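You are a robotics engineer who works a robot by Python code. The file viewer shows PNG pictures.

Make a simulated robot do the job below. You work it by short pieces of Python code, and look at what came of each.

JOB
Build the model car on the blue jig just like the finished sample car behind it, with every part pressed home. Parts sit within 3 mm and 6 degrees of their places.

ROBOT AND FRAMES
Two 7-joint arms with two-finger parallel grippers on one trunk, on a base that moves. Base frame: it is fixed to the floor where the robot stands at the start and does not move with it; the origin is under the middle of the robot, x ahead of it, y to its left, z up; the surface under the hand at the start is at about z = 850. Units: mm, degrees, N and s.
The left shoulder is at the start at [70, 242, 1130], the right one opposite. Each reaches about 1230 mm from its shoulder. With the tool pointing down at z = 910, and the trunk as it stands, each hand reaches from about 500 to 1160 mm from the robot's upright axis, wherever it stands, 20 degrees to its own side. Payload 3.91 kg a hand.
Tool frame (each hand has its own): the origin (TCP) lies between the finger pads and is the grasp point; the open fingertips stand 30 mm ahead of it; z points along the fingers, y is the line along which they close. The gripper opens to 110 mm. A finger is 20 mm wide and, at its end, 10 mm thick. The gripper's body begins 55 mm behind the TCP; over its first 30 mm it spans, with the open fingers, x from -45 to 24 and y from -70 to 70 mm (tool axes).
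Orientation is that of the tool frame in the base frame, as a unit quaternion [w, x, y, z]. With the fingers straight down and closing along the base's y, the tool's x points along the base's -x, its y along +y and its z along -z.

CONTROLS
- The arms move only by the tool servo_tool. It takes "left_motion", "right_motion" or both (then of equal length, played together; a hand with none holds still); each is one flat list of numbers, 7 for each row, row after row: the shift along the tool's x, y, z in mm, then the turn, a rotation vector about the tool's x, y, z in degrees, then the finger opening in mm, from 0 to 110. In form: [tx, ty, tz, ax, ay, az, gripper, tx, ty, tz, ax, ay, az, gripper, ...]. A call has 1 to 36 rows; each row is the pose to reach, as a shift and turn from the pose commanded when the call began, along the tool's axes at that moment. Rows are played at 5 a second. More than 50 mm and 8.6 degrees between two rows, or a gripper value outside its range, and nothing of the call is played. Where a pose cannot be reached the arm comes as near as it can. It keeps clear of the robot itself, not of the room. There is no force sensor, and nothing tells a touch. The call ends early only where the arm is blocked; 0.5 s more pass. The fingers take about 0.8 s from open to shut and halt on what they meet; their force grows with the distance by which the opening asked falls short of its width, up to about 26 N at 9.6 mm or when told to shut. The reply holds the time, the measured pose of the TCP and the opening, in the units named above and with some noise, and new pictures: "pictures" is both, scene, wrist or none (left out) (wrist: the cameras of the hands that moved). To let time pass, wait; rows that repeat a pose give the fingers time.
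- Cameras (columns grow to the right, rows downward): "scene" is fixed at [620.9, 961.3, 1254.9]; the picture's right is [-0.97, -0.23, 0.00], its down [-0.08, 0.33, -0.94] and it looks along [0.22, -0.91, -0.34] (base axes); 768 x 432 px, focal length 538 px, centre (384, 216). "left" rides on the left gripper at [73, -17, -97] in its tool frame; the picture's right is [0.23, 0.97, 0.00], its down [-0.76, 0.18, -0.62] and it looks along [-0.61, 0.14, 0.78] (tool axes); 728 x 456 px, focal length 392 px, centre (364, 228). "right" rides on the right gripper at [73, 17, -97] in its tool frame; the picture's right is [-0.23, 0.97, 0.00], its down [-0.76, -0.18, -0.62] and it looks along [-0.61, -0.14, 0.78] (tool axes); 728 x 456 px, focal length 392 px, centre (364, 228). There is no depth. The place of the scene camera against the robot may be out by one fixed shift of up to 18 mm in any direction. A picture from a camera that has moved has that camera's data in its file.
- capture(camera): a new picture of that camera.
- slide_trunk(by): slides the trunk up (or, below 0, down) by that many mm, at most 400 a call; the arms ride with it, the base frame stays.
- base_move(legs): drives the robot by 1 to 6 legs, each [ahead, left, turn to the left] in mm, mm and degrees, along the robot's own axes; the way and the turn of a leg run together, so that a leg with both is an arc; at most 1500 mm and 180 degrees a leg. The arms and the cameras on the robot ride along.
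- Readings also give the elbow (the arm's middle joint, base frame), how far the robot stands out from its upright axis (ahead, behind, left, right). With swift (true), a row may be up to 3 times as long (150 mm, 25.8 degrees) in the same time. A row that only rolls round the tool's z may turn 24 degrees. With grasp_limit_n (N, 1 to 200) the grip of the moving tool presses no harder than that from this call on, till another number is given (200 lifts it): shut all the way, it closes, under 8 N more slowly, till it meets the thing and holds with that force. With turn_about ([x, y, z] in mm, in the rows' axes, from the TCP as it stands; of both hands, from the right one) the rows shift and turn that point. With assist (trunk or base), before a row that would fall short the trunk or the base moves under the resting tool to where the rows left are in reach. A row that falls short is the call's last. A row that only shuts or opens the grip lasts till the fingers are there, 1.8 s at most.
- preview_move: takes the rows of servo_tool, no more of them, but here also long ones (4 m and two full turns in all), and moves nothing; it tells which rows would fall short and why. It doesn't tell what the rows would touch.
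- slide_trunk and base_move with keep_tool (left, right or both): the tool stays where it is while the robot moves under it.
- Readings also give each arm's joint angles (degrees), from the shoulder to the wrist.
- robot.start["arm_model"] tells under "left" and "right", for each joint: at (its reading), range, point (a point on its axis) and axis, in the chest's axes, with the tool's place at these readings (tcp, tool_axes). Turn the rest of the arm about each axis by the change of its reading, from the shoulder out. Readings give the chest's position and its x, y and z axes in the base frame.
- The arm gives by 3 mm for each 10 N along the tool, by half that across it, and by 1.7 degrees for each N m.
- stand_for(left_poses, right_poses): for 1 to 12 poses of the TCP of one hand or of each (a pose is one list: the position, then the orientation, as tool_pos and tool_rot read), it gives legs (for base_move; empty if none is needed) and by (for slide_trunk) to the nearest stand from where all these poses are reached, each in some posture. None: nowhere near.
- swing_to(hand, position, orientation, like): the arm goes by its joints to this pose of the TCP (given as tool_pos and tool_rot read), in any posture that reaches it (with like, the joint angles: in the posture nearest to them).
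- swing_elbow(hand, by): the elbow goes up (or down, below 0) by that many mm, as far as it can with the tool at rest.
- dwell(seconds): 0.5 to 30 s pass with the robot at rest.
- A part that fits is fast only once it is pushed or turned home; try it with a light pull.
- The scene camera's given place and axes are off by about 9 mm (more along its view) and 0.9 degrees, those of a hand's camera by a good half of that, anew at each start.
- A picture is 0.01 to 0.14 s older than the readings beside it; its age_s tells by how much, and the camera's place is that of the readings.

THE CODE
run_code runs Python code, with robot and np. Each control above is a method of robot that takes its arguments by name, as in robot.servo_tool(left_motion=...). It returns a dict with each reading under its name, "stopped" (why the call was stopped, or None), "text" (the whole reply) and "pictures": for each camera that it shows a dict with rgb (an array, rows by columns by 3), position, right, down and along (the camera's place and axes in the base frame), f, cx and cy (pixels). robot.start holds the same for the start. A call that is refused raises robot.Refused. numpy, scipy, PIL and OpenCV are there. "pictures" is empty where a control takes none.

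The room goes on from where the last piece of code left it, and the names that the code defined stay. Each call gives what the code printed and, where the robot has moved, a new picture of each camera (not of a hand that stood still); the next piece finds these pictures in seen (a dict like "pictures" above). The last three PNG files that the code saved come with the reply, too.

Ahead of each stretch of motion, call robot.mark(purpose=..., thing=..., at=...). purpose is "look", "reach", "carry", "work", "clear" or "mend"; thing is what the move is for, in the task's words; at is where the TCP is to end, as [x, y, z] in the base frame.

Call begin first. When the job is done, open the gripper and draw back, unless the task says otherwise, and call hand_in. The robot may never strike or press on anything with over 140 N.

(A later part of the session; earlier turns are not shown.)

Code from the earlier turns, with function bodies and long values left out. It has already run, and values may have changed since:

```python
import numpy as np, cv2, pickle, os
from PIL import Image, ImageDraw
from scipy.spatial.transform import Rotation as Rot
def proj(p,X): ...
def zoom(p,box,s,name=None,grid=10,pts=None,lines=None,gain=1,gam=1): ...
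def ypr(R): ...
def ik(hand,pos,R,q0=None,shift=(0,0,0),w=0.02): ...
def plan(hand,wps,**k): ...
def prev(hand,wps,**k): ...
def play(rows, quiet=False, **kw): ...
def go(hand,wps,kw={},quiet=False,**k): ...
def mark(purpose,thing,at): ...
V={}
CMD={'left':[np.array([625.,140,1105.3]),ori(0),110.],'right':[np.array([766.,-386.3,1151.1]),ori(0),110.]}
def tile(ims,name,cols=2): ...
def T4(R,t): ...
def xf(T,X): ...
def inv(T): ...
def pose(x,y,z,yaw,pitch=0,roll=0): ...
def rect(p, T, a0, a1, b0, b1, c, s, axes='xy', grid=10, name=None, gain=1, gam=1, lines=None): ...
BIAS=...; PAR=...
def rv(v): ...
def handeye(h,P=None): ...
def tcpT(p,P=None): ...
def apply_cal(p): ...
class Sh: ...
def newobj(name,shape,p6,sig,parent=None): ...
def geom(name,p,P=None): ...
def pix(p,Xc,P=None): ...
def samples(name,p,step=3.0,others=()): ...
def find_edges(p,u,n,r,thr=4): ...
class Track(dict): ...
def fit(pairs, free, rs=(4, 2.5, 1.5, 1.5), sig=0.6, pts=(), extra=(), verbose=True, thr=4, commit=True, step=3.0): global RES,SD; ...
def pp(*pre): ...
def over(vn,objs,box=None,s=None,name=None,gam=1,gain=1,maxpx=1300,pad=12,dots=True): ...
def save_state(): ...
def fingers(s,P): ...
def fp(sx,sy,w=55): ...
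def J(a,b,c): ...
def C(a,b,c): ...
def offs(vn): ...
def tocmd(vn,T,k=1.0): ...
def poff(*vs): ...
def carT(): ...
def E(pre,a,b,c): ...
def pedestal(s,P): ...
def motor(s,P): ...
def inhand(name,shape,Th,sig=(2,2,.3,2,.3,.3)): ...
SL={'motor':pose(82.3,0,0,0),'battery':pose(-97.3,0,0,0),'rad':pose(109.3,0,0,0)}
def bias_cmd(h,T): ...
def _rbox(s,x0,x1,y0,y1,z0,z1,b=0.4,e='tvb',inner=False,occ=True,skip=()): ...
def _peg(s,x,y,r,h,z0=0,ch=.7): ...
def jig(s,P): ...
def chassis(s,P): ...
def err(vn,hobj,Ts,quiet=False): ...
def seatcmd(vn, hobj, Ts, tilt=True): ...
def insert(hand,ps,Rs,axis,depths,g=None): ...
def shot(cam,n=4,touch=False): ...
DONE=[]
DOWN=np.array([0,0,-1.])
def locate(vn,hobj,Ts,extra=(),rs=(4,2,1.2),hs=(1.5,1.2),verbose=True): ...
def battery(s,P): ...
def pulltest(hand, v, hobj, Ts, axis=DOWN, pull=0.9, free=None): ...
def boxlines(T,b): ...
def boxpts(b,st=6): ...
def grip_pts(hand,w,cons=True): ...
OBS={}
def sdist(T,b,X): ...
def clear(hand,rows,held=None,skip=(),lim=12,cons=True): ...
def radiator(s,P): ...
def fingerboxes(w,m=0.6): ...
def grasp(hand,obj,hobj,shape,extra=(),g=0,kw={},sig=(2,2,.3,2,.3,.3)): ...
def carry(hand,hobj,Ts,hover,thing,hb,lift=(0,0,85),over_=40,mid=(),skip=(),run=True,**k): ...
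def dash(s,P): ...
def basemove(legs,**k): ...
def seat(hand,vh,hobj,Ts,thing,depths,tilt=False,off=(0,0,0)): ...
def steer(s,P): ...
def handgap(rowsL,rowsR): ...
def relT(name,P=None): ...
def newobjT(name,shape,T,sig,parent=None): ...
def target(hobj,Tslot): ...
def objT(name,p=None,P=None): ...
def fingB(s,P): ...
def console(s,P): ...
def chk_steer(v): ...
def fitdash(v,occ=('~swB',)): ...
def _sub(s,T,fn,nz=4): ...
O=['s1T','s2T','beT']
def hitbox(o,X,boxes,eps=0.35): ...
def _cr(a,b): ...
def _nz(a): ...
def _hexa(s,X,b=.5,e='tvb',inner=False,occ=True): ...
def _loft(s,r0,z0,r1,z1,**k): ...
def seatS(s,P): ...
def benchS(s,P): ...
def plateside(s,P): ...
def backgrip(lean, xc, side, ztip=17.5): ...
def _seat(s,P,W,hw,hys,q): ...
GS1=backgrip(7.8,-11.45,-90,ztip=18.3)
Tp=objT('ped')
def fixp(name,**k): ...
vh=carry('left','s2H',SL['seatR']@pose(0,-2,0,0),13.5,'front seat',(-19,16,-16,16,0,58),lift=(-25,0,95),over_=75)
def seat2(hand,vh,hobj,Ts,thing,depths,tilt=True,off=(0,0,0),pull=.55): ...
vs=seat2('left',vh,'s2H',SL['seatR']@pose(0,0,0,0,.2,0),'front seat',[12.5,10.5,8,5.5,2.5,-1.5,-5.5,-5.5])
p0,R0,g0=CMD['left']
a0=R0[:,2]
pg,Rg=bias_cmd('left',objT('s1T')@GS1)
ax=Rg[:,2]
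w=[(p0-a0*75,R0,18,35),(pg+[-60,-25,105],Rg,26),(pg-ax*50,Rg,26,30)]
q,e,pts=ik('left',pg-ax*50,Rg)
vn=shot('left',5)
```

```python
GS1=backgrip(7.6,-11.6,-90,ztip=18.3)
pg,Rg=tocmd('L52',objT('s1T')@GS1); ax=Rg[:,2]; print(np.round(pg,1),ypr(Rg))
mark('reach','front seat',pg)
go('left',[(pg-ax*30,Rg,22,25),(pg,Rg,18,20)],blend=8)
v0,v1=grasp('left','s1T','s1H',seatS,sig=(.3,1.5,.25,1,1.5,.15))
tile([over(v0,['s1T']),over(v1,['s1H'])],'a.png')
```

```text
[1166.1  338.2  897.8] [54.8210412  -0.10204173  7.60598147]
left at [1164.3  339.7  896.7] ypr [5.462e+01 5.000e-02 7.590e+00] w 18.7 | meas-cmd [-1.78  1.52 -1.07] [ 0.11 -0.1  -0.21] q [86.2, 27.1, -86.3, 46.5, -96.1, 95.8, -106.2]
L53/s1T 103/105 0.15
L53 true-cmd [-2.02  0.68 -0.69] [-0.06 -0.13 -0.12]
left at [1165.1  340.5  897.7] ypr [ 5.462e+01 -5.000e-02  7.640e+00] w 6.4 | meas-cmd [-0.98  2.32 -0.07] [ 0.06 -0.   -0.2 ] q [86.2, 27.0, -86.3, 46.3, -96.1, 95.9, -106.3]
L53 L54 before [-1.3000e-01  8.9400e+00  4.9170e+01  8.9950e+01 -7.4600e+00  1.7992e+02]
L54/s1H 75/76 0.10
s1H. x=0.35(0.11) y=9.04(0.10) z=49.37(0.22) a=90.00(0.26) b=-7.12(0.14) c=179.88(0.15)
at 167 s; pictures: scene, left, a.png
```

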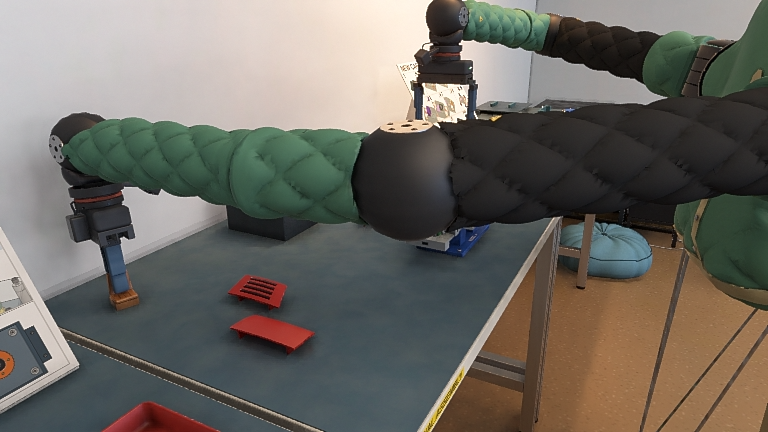

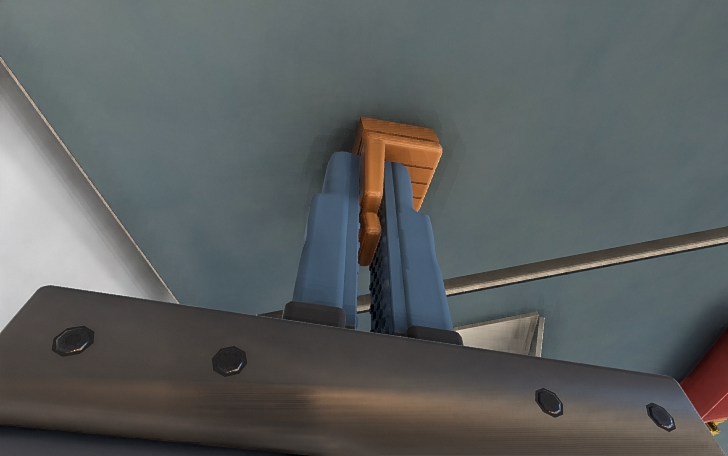

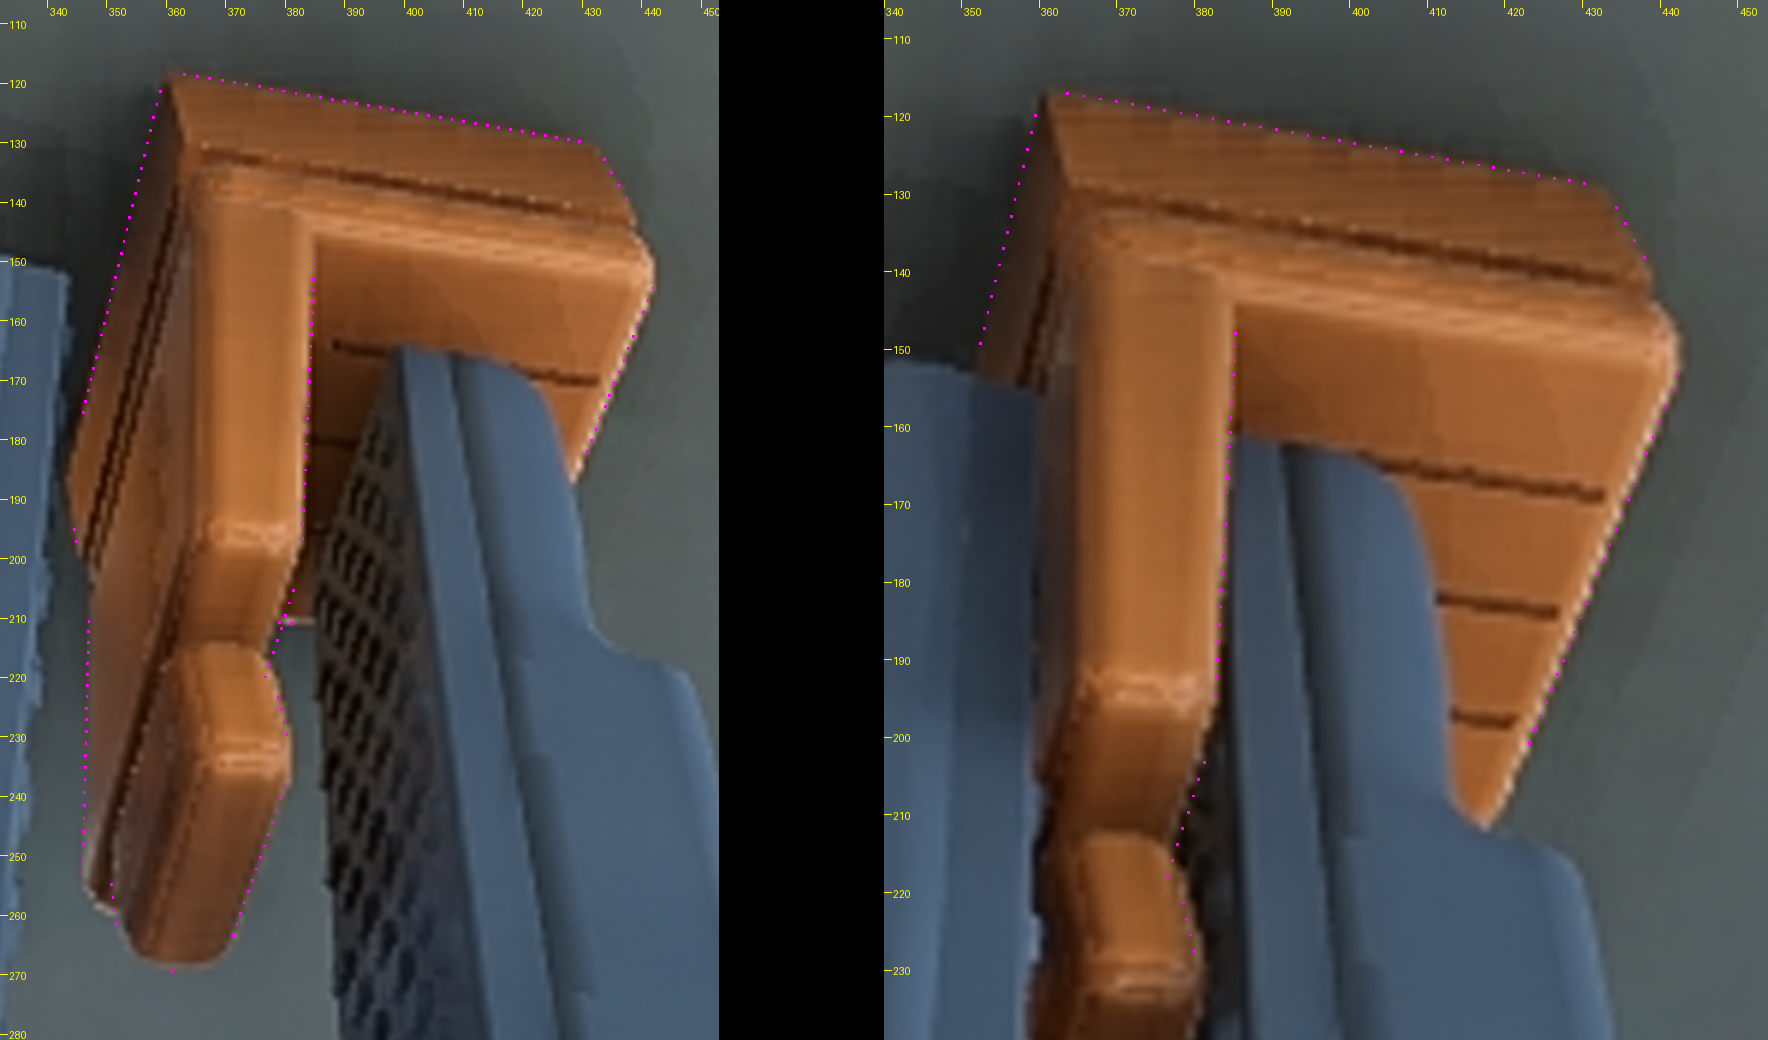

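```python
fixp('s1H',c=(179.9,.15),z=(49.35,.2),x=(.35,.3),y=(9.04,1.5),b=(-7.2,1.5))
del OBS['s1T']; BIAS['left']=np.array([-2.3,.7,-1.5])
Th_=SL['seatL']@pose(-2.5,2,0,0)
Tt=target('s1H',Th_); pt,Rt=bias_cmd('left',Tt); print(handgap([(pt+[0,0,75],Rt,7),(pt,Rt,7)],[tuple(CMD['right'])]*2))
vh=carry('left','s1H',Th_,13.5,'front seat',(-19,16,-16,16,0,58),lift=(-35,0,95),over_=75)
if vh: err(vh,'s1H',SL['seatL']); over(vh,['s1H','car']+DONE,(150,0,600,330),name='a.png')
```

```text
[90.9, 98.1]
to [726.8 -13.4 950.4] [165.9  -0.2   7.2]
(21, 'every row is in reach')
clearance (20 rows): {('held', 'car'): (4.0, 19)}
left at [724.7 -12.7 961.9] ypr [166.09  -0.26   6.9 ] w 6.4 | meas-cmd [-2.13  0.68 -2.04] [ 0.3  -0.1   0.15] q [87.1, 33.3, -84.3, 121.4, -88.8, 87.9, 74.1]
L55/s1H 76/76 0.10
s1H. x=0.55(0.09) y=9.04(0.09) z=49.41(0.19) a=89.94(0.24) b=-7.12(0.13) c=179.87(0.14)
L55/car 309/332 0.17 | L55/jig 65/65 0.23
L55 true-cmd [-1.96  0.37 -1.82] [0.36 0.01 0.06]
L55 part in slot frame [-0.04  0.58 13.03  0.13  0.27 -0.13]
L55 part in slot frame [-2.54  2.58 13.03  0.13  0.27 -0.13]
at 171 s; pictures: scene, left, a.png
```

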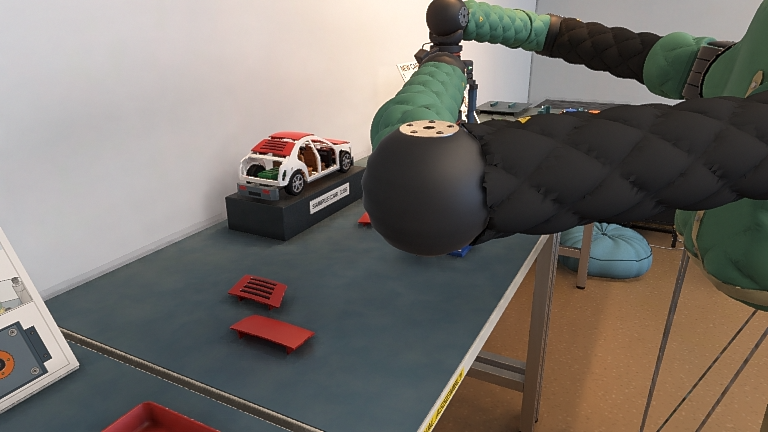

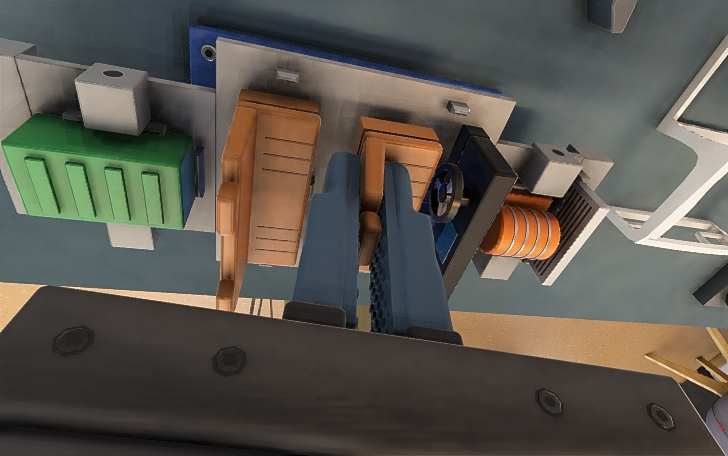

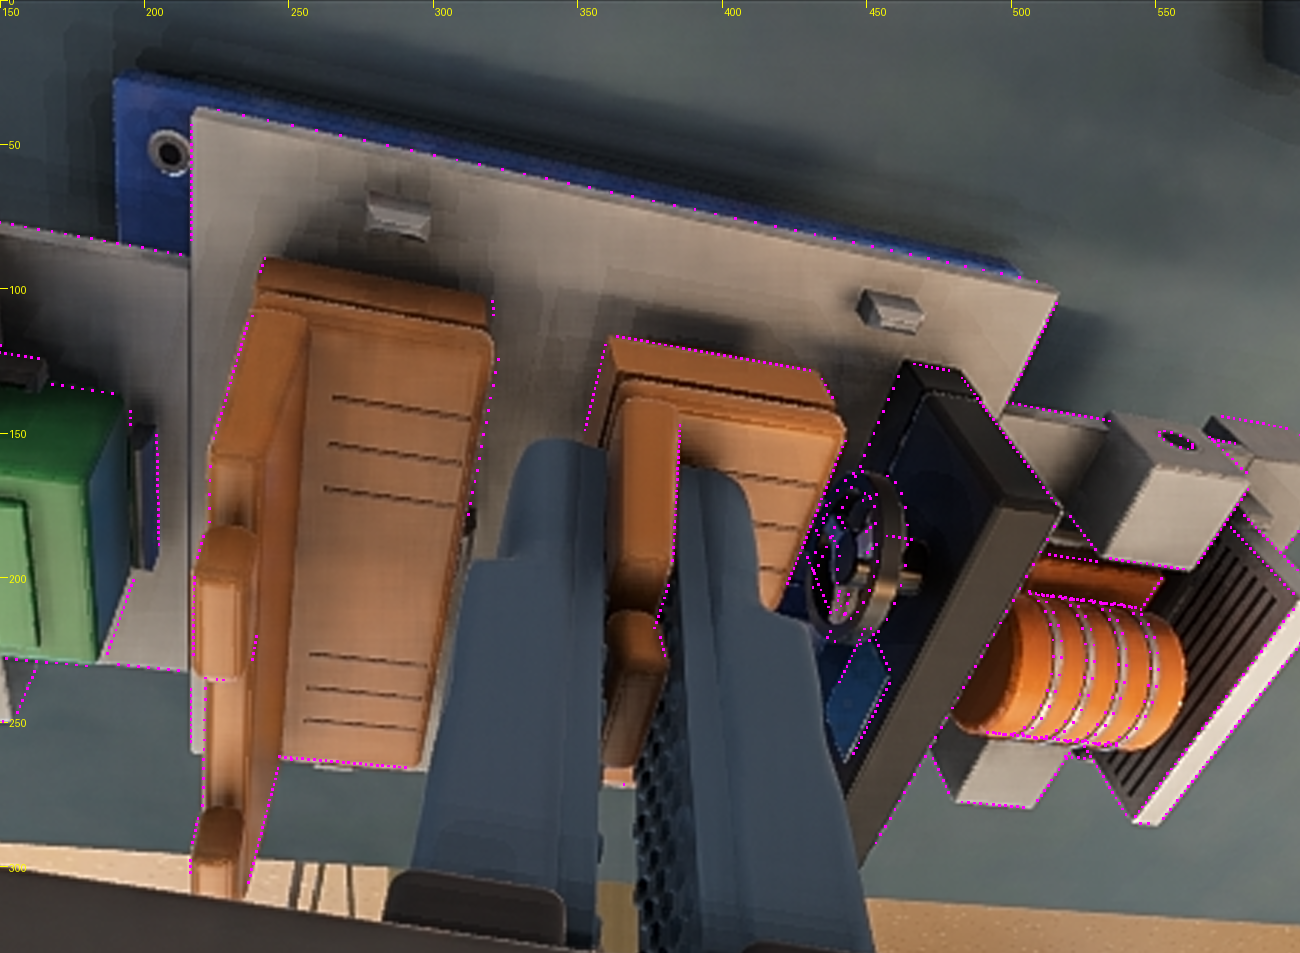

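```python
vs=seat2('left',vh,'s1H',SL['seatL']@pose(0,0,0,0,.3,0),'front seat',[12,10.5,8,5.5,2.5,-1.5,-5.5,-5.5])
over(vs,['s1H','car']+DONE,(230,20,520,290),name='a.png')
```

```text
left at [720.3 -14.  949.6] ypr [ 1.6597e+02 -9.0000e-02  7.2600e+00] w 6.4 | meas-cmd [-3.36  1.23  4.18] [-0.01  0.29  0.15] q [86.0, 33.2, -84.8, 121.6, -89.9, 87.1, 74.2]
L56/s1H 71/76 0.11
s1H. x=0.45(0.09) y=9.12(0.09) z=49.39(0.19) a=89.88(0.25) b=-7.02(0.14) c=179.88(0.15)
L56/car 250/319 0.32 | L56/jig 60/61 0.27
L56 true-cmd [-3.14  1.14  3.84] [-0.27 -0.6   0.25]
L56 part in slot frame [-0.01 -0.77  0.33  0.24 -0.57  0.74]
tcp in car [-3.96 21.98 48.15]
left at [720.3 -14.4 949.9] ypr [ 1.6597e+02 -6.0000e-02  7.0400e+00] w 6.4 | meas-cmd [-3.36  0.83 -1.73] [0.21 0.26 0.15] q [86.2, 33.1, -84.8, 121.7, -89.9, 87.4, 74.4]
L57/s1H 74/76 0.11
s1H. x=0.45(0.09) y=9.13(0.09) z=49.41(0.19) a=89.88(0.25) b=-7.00(0.14) c=179.88(0.15)
L57/car 241/321 0.29 | L57/jig 60/60 0.19
L57 true-cmd [-3.47  0.83 -2.14] [ 0.05 -0.84  0.23]
L57 part in slot frame [ 0.08 -0.89  0.44  0.22 -0.22  0.89]
tcp in car [-3.58 21.74 48.38] give 5.66 held 0.32 of 0.55
at 174 s; pictures: scene, left, a.png
```

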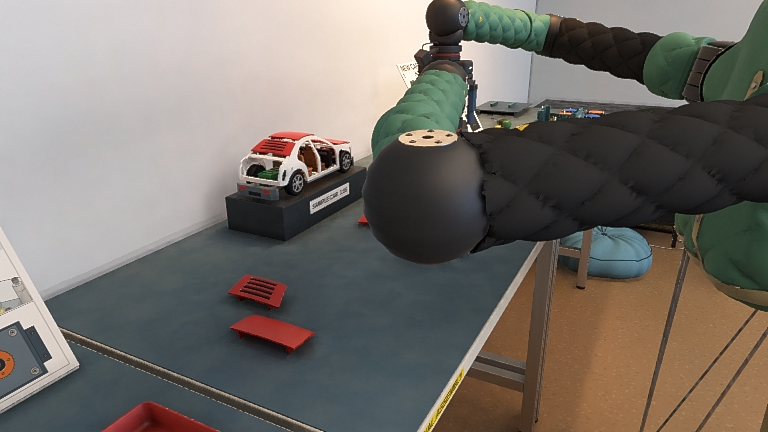

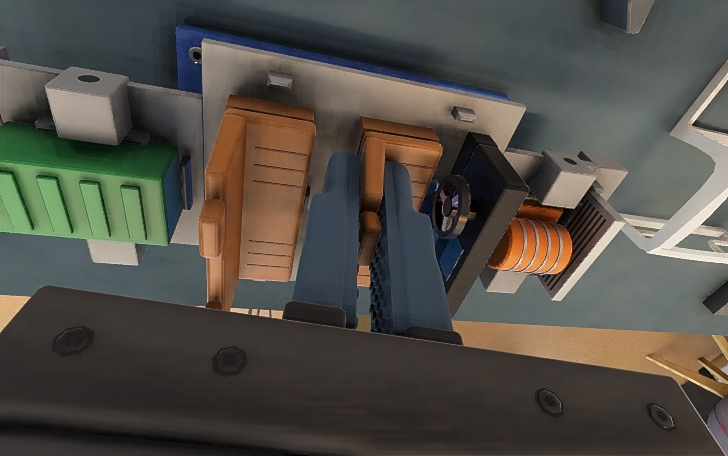

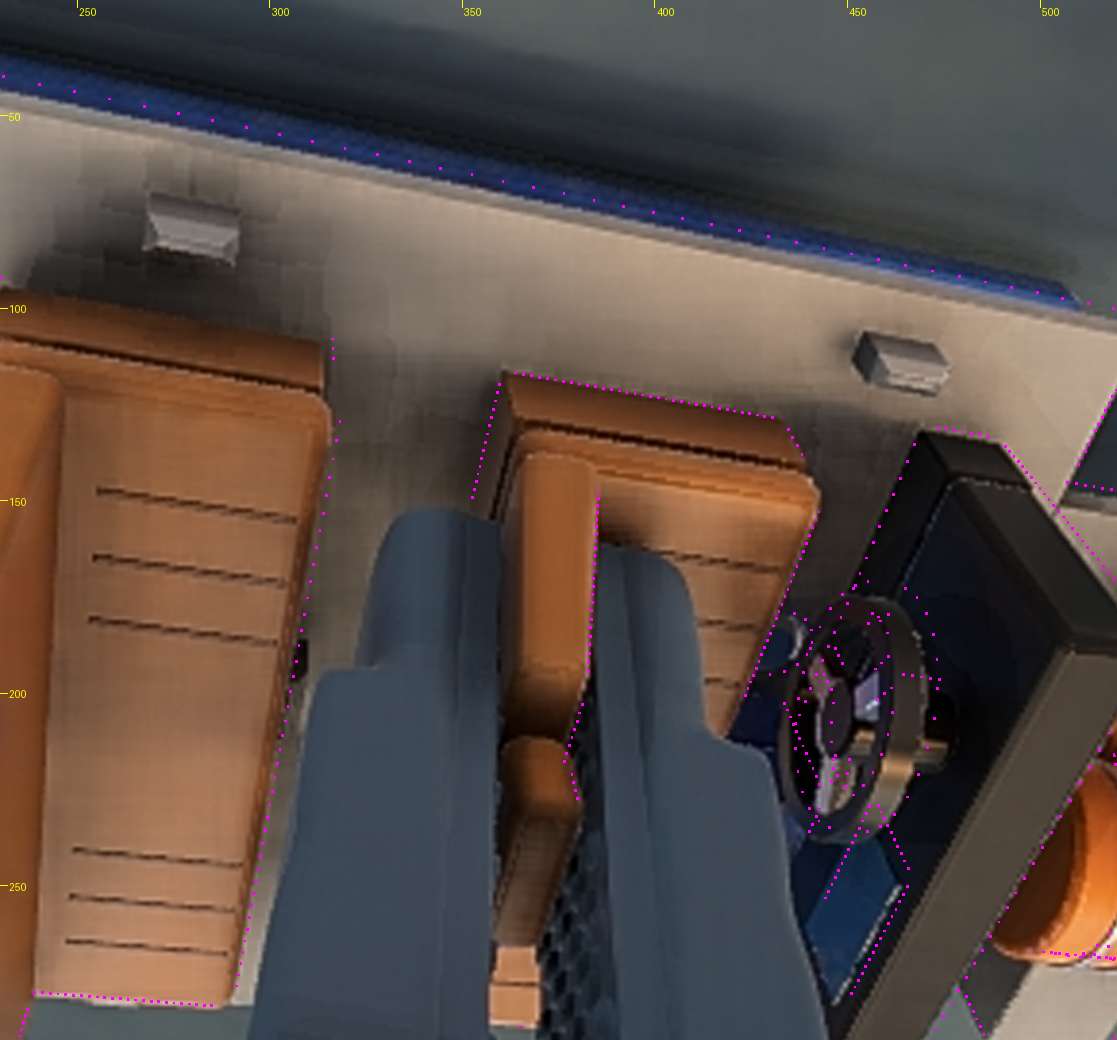

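```python
def seed(vn,dp,dR=np.eye(3)):
    p=V[vn]; T0=p['T0']; d=np.r_[p['cmd'][0]+dp-T0[:3,3],Rot.from_matrix(dR@p['cmd'][1]@T0[:3,:3].T).as_rotvec(degrees=True)]
    for k,x in zip('xyzabc',d): PAR['v_%s.%s'%(vn,k)]=x
    apply_cal(p)
for vn,dz in(('L56',5.5),('L57',-.3)):
    dp,dR=offs('L55'); seed(vn,dp+[0,0,dz],dR)
    fit({vn:['car','jig','~s1H','moC','btC','raC','daC']+['~'+o for o in('beC','coC','srC','swC')]},['v_'+vn+'.'],rs=(4,2,1.5,1.2)); poff(vn)
    err(vn,'s1H',SL['seatL']); print(np.round((inv(objT('car'))@tcpT(V[vn]))[:3,3],2))
over('L57',['s1H','car']+DONE,(130,20,620,310),name='a.png')
```

```text
L56/car 306/318 0.25 | L56/jig 60/61 0.43 | L56/moC 153/160 0.38 | L56/btC 65/66 0.40 | L56/raC 103/103 0.23 | L56/daC 92/101 0.41
L56 true-cmd [-1.81  0.56  4.05] [0.07 0.12 0.08]
L56 part in slot frame [ 0.12 -0.04  0.46  0.08 -0.13 -0.05]
[-3.72 23.41 48.35]
L57/car 301/318 0.25 | L57/jig 59/59 0.41 | L57/moC 154/160 0.35 | L57/btC 65/66 0.38 | L57/raC 103/103 0.20 | L57/daC 92/100 0.45
L57 true-cmd [-1.75  0.19 -1.92] [0.41 0.08 0.09]
L57 part in slot frame [ 0.18  0.07  0.61  0.08  0.21 -0.09]
[-3.38 23.56 48.59]
at 174 s; pictures: a.png
```

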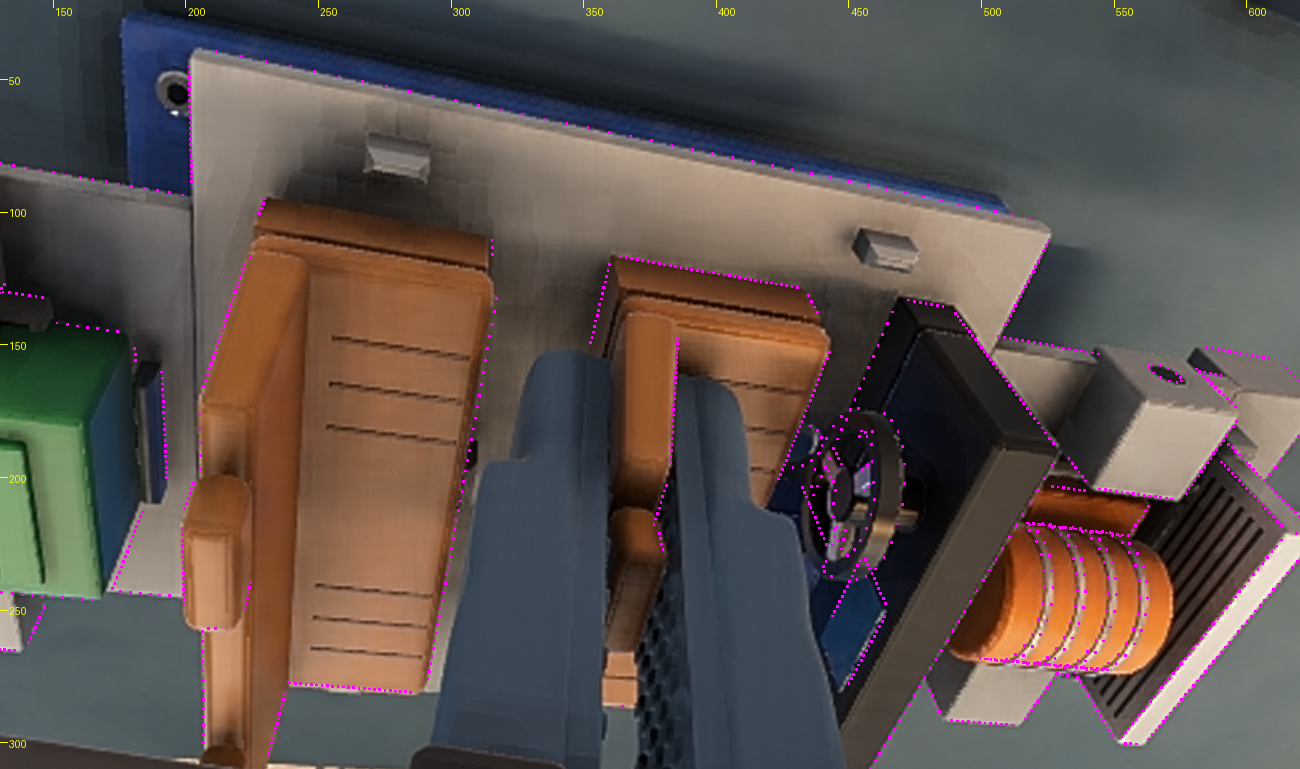

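```python
for vn in('L55','L56','L57','L50','L51','L49'):
    newobj('tmp',benchS,[-36,0,0,0,0,0],[1,1,1,1,.2,.2],'car')
    fit({vn:['tmp','~s1H' if vn>='L55' else '~s2H']},['tmp.'],rs=(2,1.5,1.2)); pp('tmp.')
tile([zoom(V['L56'],(215,85,455,175),5.5,gam=.8),zoom(V['L50'],(290,90,530,180),5.5,gam=.8)],'a.png',cols=1)
```

```text
L55/tmp 119/125 0.26
tmp. x=-36.13(0.09) y=-0.43(0.15) z=-0.03(0.24) a=-0.12(0.08) b=0.08(0.12) c=-0.09(0.15)
L56/tmp 147/147 0.32
tmp. x=-36.36(0.06) y=-0.72(0.13) z=-0.25(0.19) a=-0.26(0.07) b=0.31(0.10) c=-0.23(0.12)
L57/tmp 146/147 0.27
tmp. x=-36.35(0.06) y=-0.62(0.14) z=-0.05(0.20) a=-0.32(0.07) b=0.27(0.10) c=-0.09(0.13)
L50/tmp 82/86 0.12
tmp. x=-36.41(0.14) y=-0.08(0.15) z=-0.52(0.34) a=-0.10(0.16) b=0.07(0.15) c=0.07(0.16)
L51/tmp 83/85 0.11
tmp. x=-36.37(0.15) y=-0.11(0.16) z=-0.45(0.34) a=-0.13(0.16) b=0.07(0.15) c=0.09(0.16)
L49/tmp 77/80 0.14
tmp. x=-36.34(0.16) y=-0.16(0.18) z=-0.31(0.37) a=-0.22(0.17) b=0.11(0.14) c=0.04(0.16)
at 174 s; pictures: a.png
```

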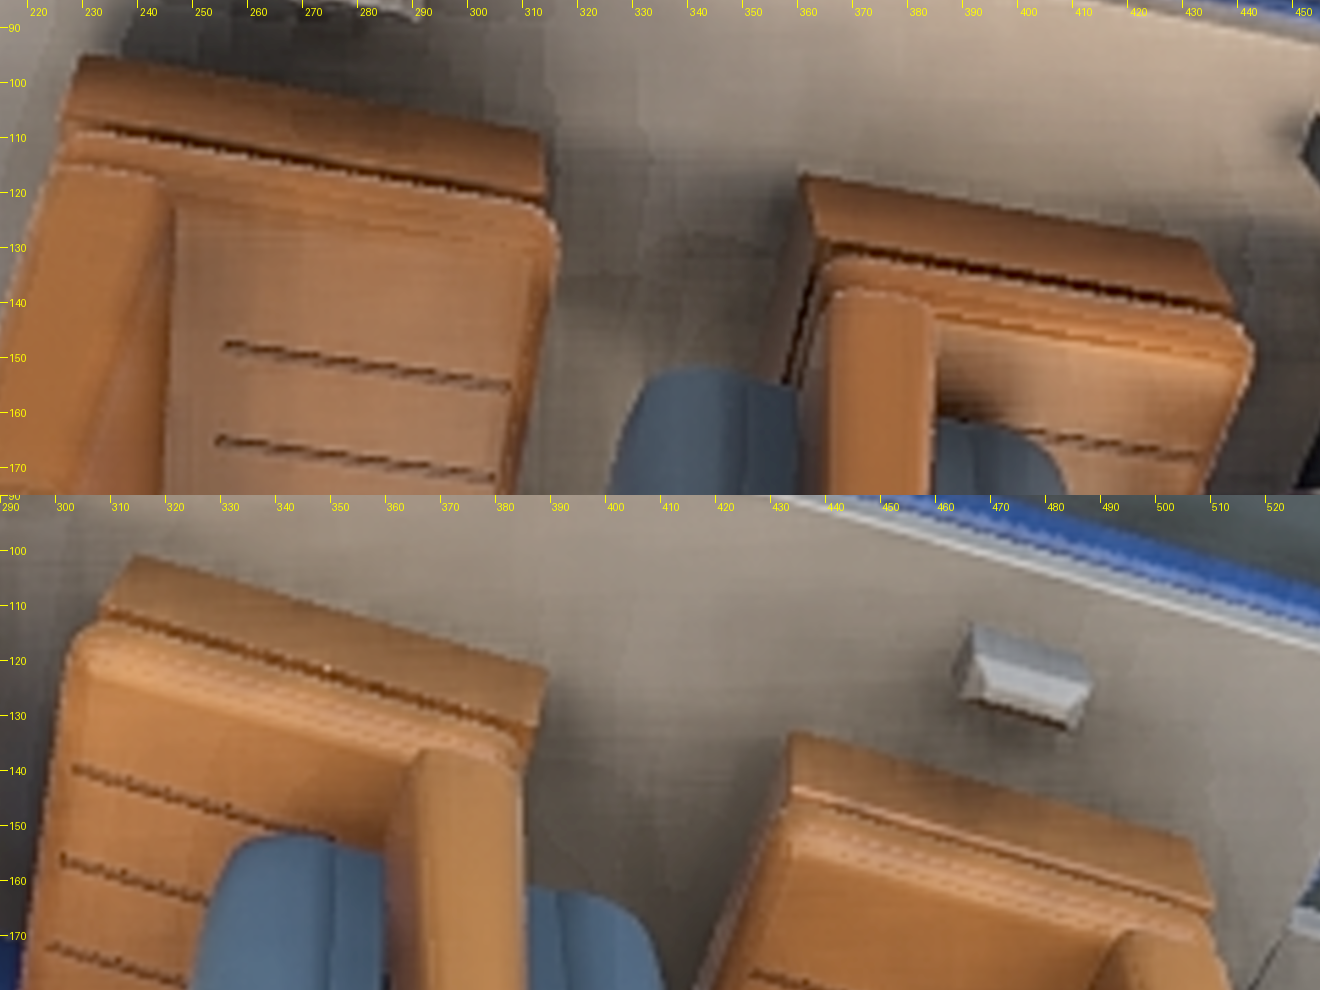

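```python
def views_of(c,m=0):
    out=[]
    for n,p in V.items():
        u=proj(p,np.array(c,float)); d=(c-p['position'])@p['along']
        if d>0 and -m<u[0]<p['rgb'].shape[1]+m and -m<u[1]<p['rgb'].shape[0]+m:
            if p['cam']!='scene':
                HE=handeye(p['cam']); X=xf(inv(tcpT(p)),np.array([c],float))
                if hitbox(HE[:3,3],X,fingerboxes(p['w']),eps=0)[0]: continue
            out.append((n,round(d)))
    return out
for nm,c in [('hood',(915,395,862)),('louvre',(965,295,862)),('roof',(860,-55,862)),('rb',(810,-145,860)),('fb',(980,-330,860)),('shell',(748,-283,890)),('wheels',(580,-450,875))]:
    print(nm,views_of(np.array(c,float),10))
s9=shot('scene',8)
zoom(V[s9],(215,260,330,365),10,'a.png')
tile([Image.fromarray(V[n]['rgb']) for n in ('L0','L1','L21','L24')],'b.png')
```

```text
hood [('S0', 708), ('L0', 526), ('S1', 708), ('S2', 708), ('S3', 708), ('S4', 708), ('S5', 708), ('S6', 708), ('S7', 708), ('L21', 188), ('L22', 165), ('L23', 165), ('R24', 315), ('R25', 270), ('R26', 269), ('S8', 708), ('L33', 225)]
louvre [('S0', 810), ('L0', 543), ('S1', 810), ('S2', 810), ('S3', 810), ('S4', 810), ('S5', 810), ('S6', 810), ('L19', 208), ('S7', 810), ('R25', 175), ('R26', 175), ('S8', 810), ('L33', 177), ('L34', 143), ('L35', 143)]
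roof [('S0', 1106), ('S1', 1106), ('S2', 1106), ('S3', 1106), ('S4', 1106), ('S5', 1106), ('S6', 1106), ('S7', 1106), ('S8', 1106), ('L30', 180), ('L36', 299)]
rb [('S0', 1178), ('L0', 386), ('R0', 333), ('S1', 1178), ('S2', 1178), ('S3', 1178), ('S4', 1178), ('S5', 1178), ('S6', 1178), ('S7', 1178), ('R11', 100), ('R12', 100), ('R16', 262), ('R20', 204), ('R21', 195), ('R22', 195), ('R23', 195), ('R27', 222), ('R28', 213), ('S8', 1178), ('R29', 205), ('R30', 264), ('L36', 272), ('L37', 261), ('L38', 262), ('L39', 261), ('L40', 261), ('L41', 262), ('L42', 261), ('L43', 262), ('L44', 263), ('L45', 261), ('L49', 303), ('L50', 291), ('L51', 291)]
fb [('S0', 1384), ('R0', 463), ('R2', 291), ('R3', 323), ('S1', 1384), ('S2', 1384), ('S3', 1384), ('S4', 1384), ('S5', 1384), ('S6', 1384), ('S7', 1384), ('R10', 330), ('R16', 318), ('S8', 1384)]
shell [('S0', 1280), ('S1', 1280), ('S2', 1280), ('S3', 1280), ('S4', 1280), ('S5', 1280), ('S6', 1280), ('L11', 218), ('L16', 214), ('L17', 216), ('L18', 214), ('S7', 1280), ('R10', 194), ('R13', 255), ('R14', 248), ('R15', 249), ('R16', 345), ('S8', 1280), ('R30', 247), ('R31', 246), ('R32', 272)]
wheels [('S0', 1402), ('S1', 1402), ('S2', 1402), ('S3', 1402), ('S4', 1402), ('S5', 1402), ('S6', 1402), ('S7', 1402), ('S8', 1402), ('R32', 425)]
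at 174 s; pictures: a.png, b.png
```

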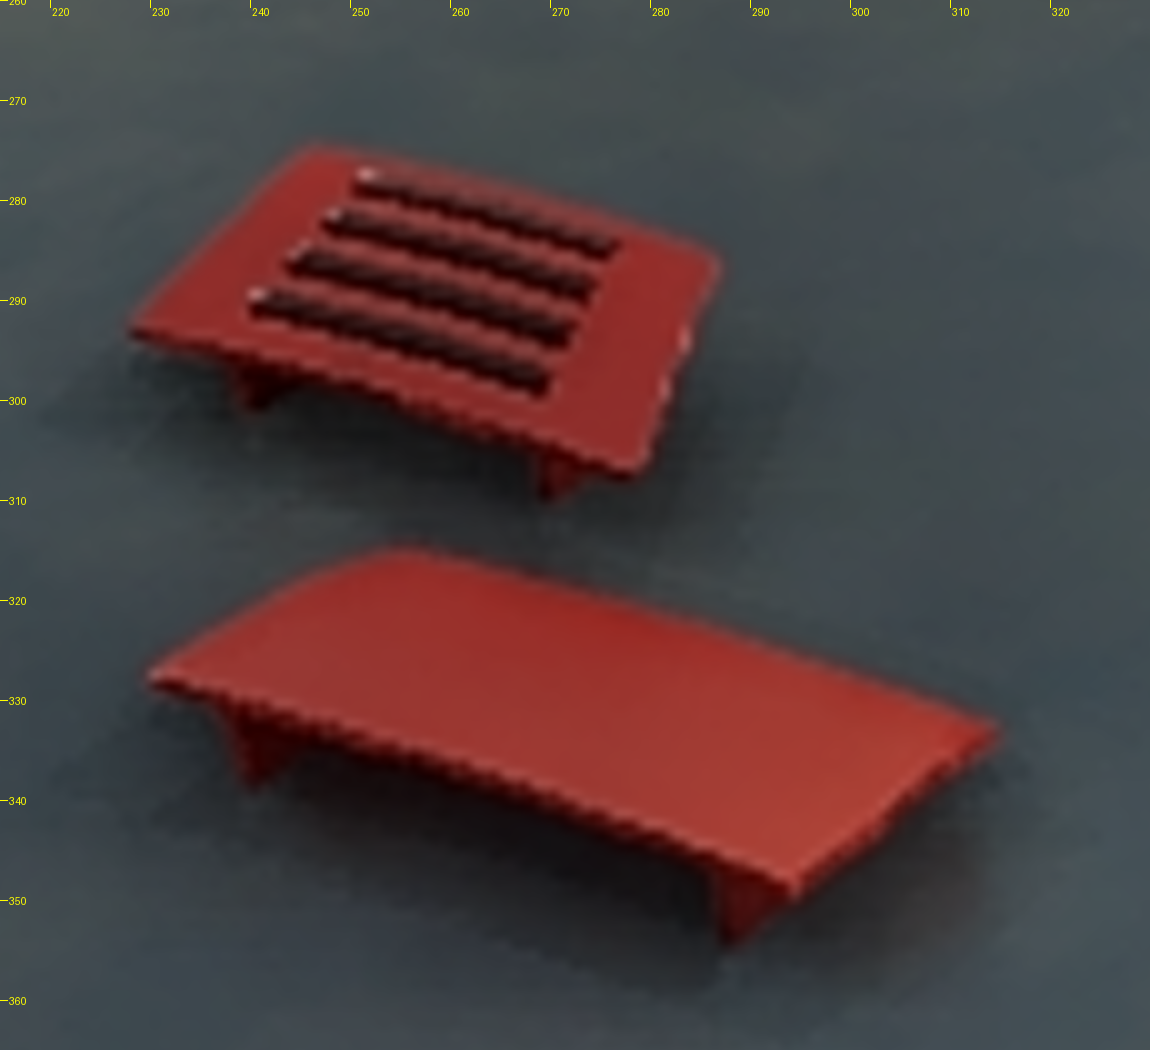

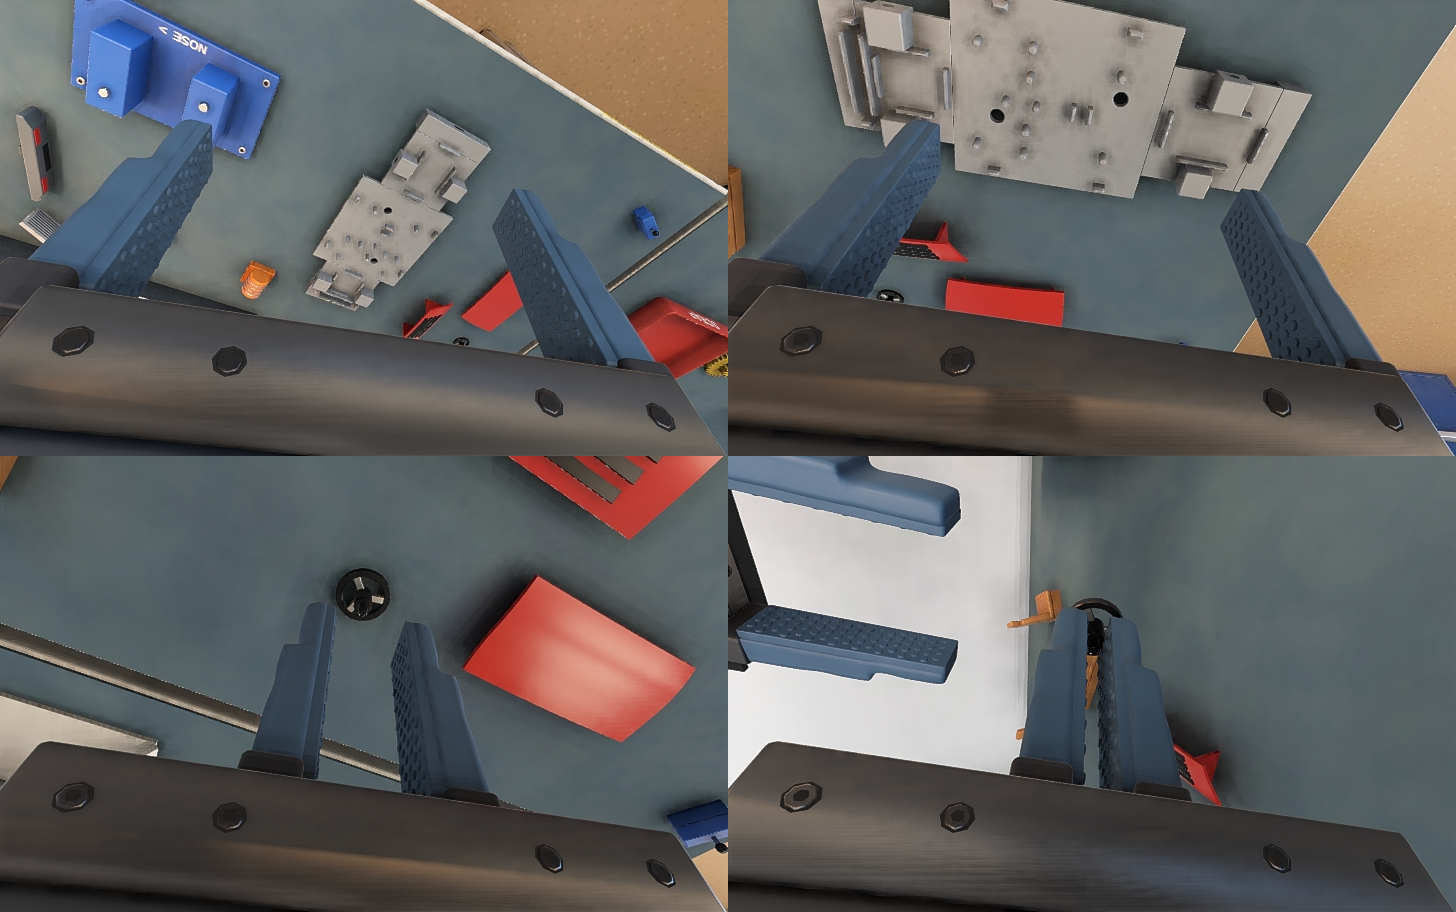

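```python
tile([Image.fromarray(V[n]['rgb']) for n in ('R25','R24','L30','R27')],'a.png')
Image.fromarray(V['R32']['rgb']).resize((1456,912),Image.LANCZOS).save('b.png')
tile([Image.fromarray(V[n]['rgb']) for n in ('R10','R0','L11','R16')],'c.png')
```

```text
at 174 s; pictures: a.png, b.png, c.png
```

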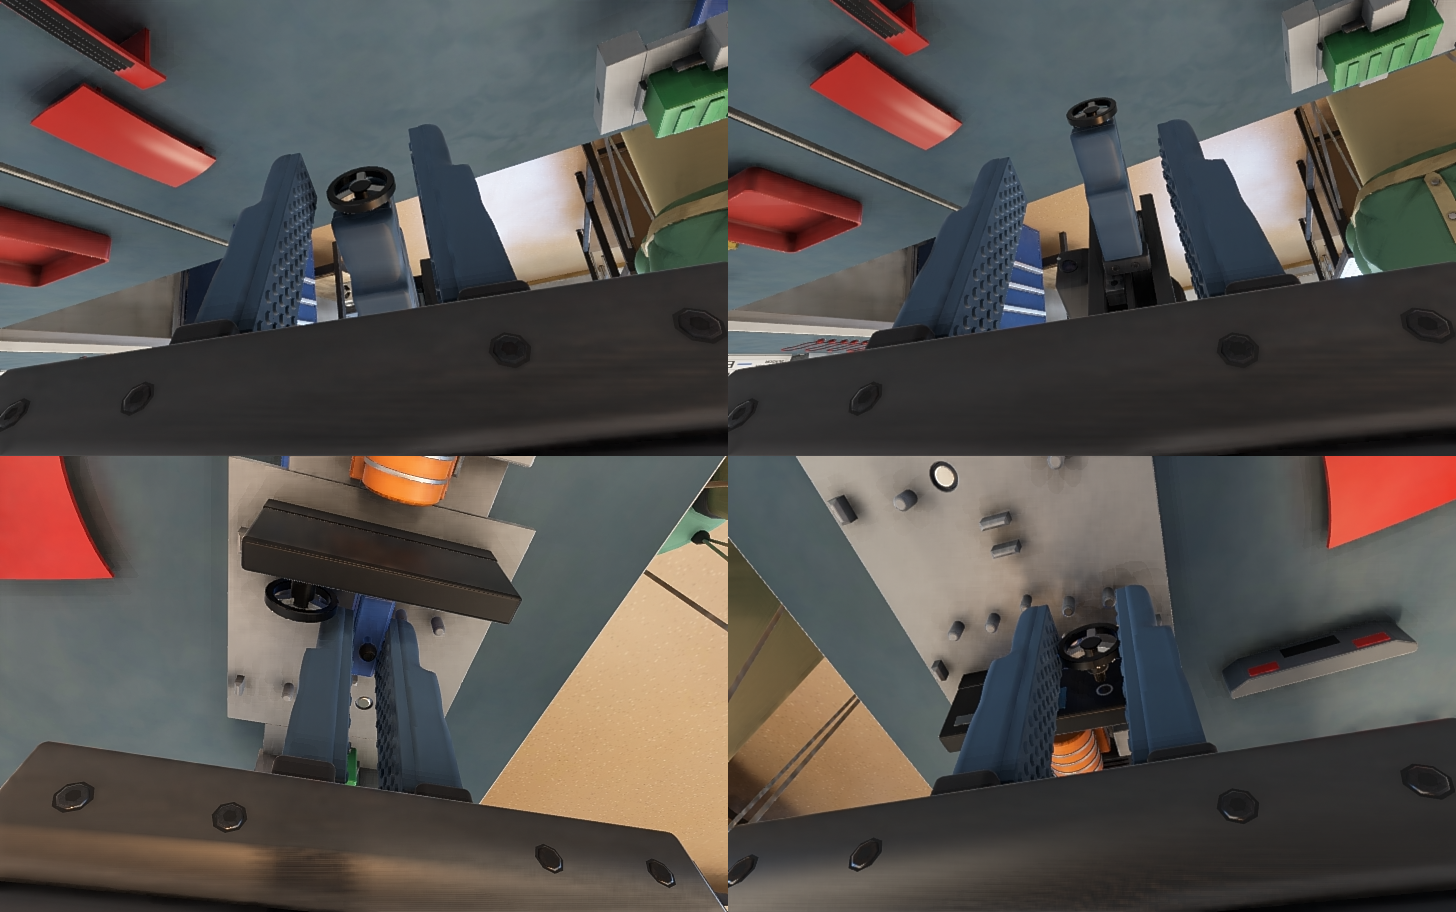

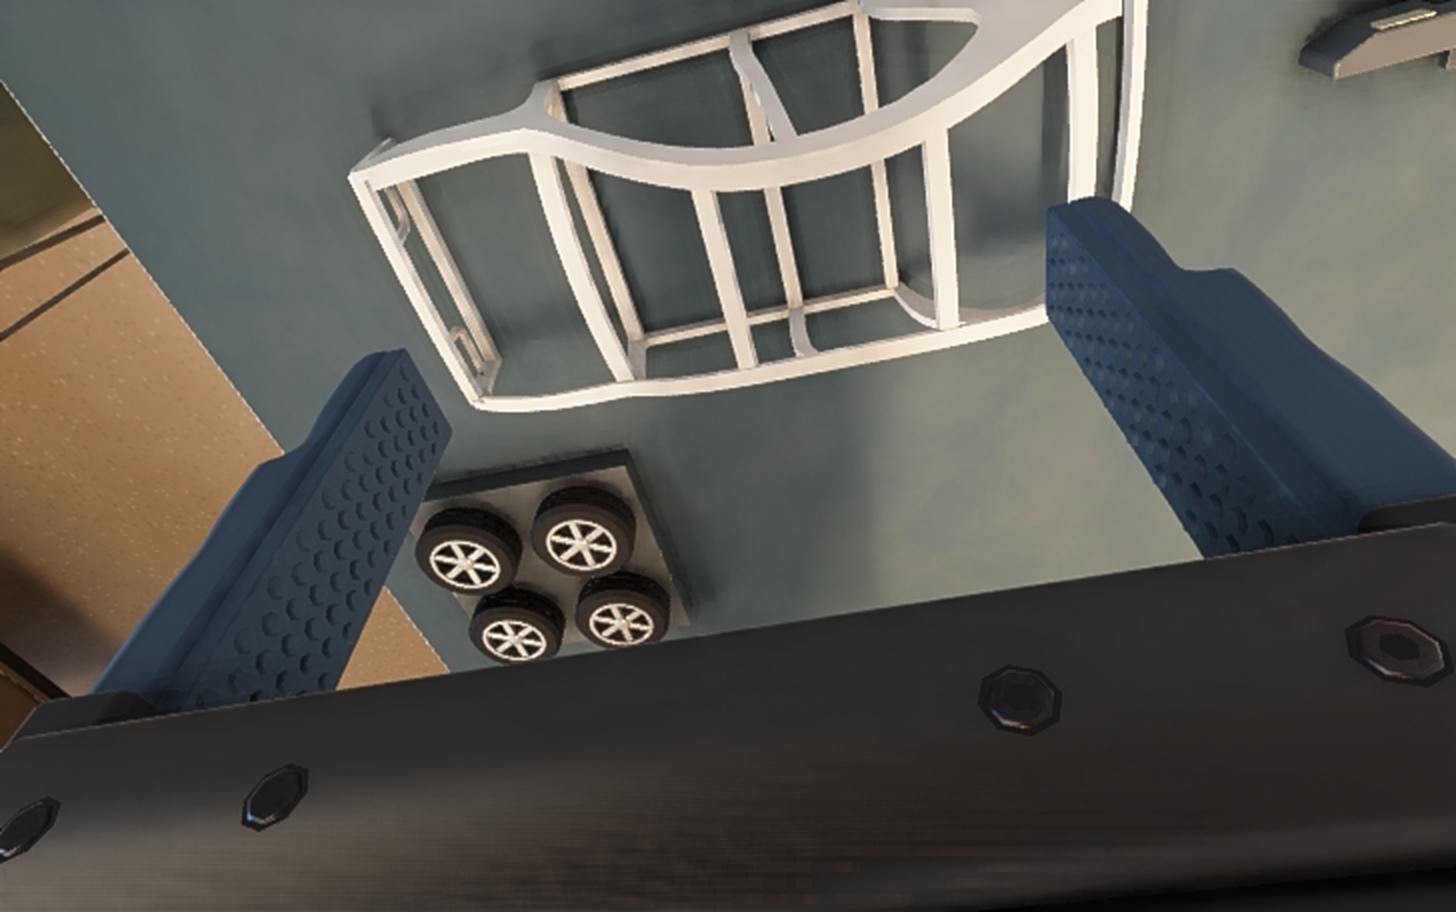

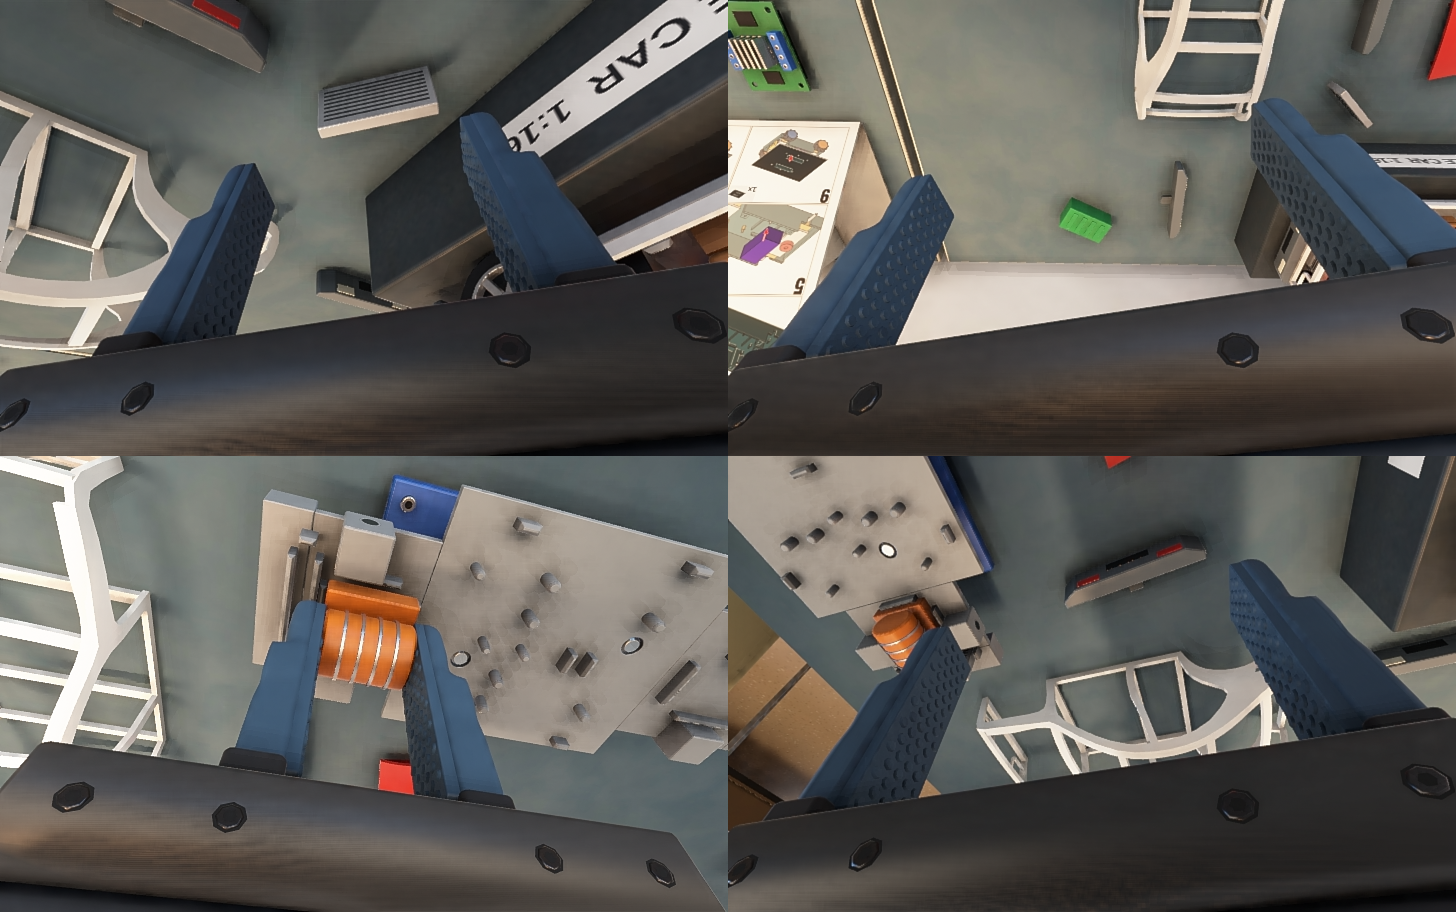

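```python
rect(V['R2'],objT('sam'),-165,145,-30,110,-55.5,4.6,axes='xz',grid=10,gam=.8).save('a.png')
zoom(V['R32'],(165,0,385,215),6,'b.png'); zoom(V['R32'],(365,0,585,190),6,'c.png')
```

```text
at 174 s; pictures: a.png, b.png, c.png
```

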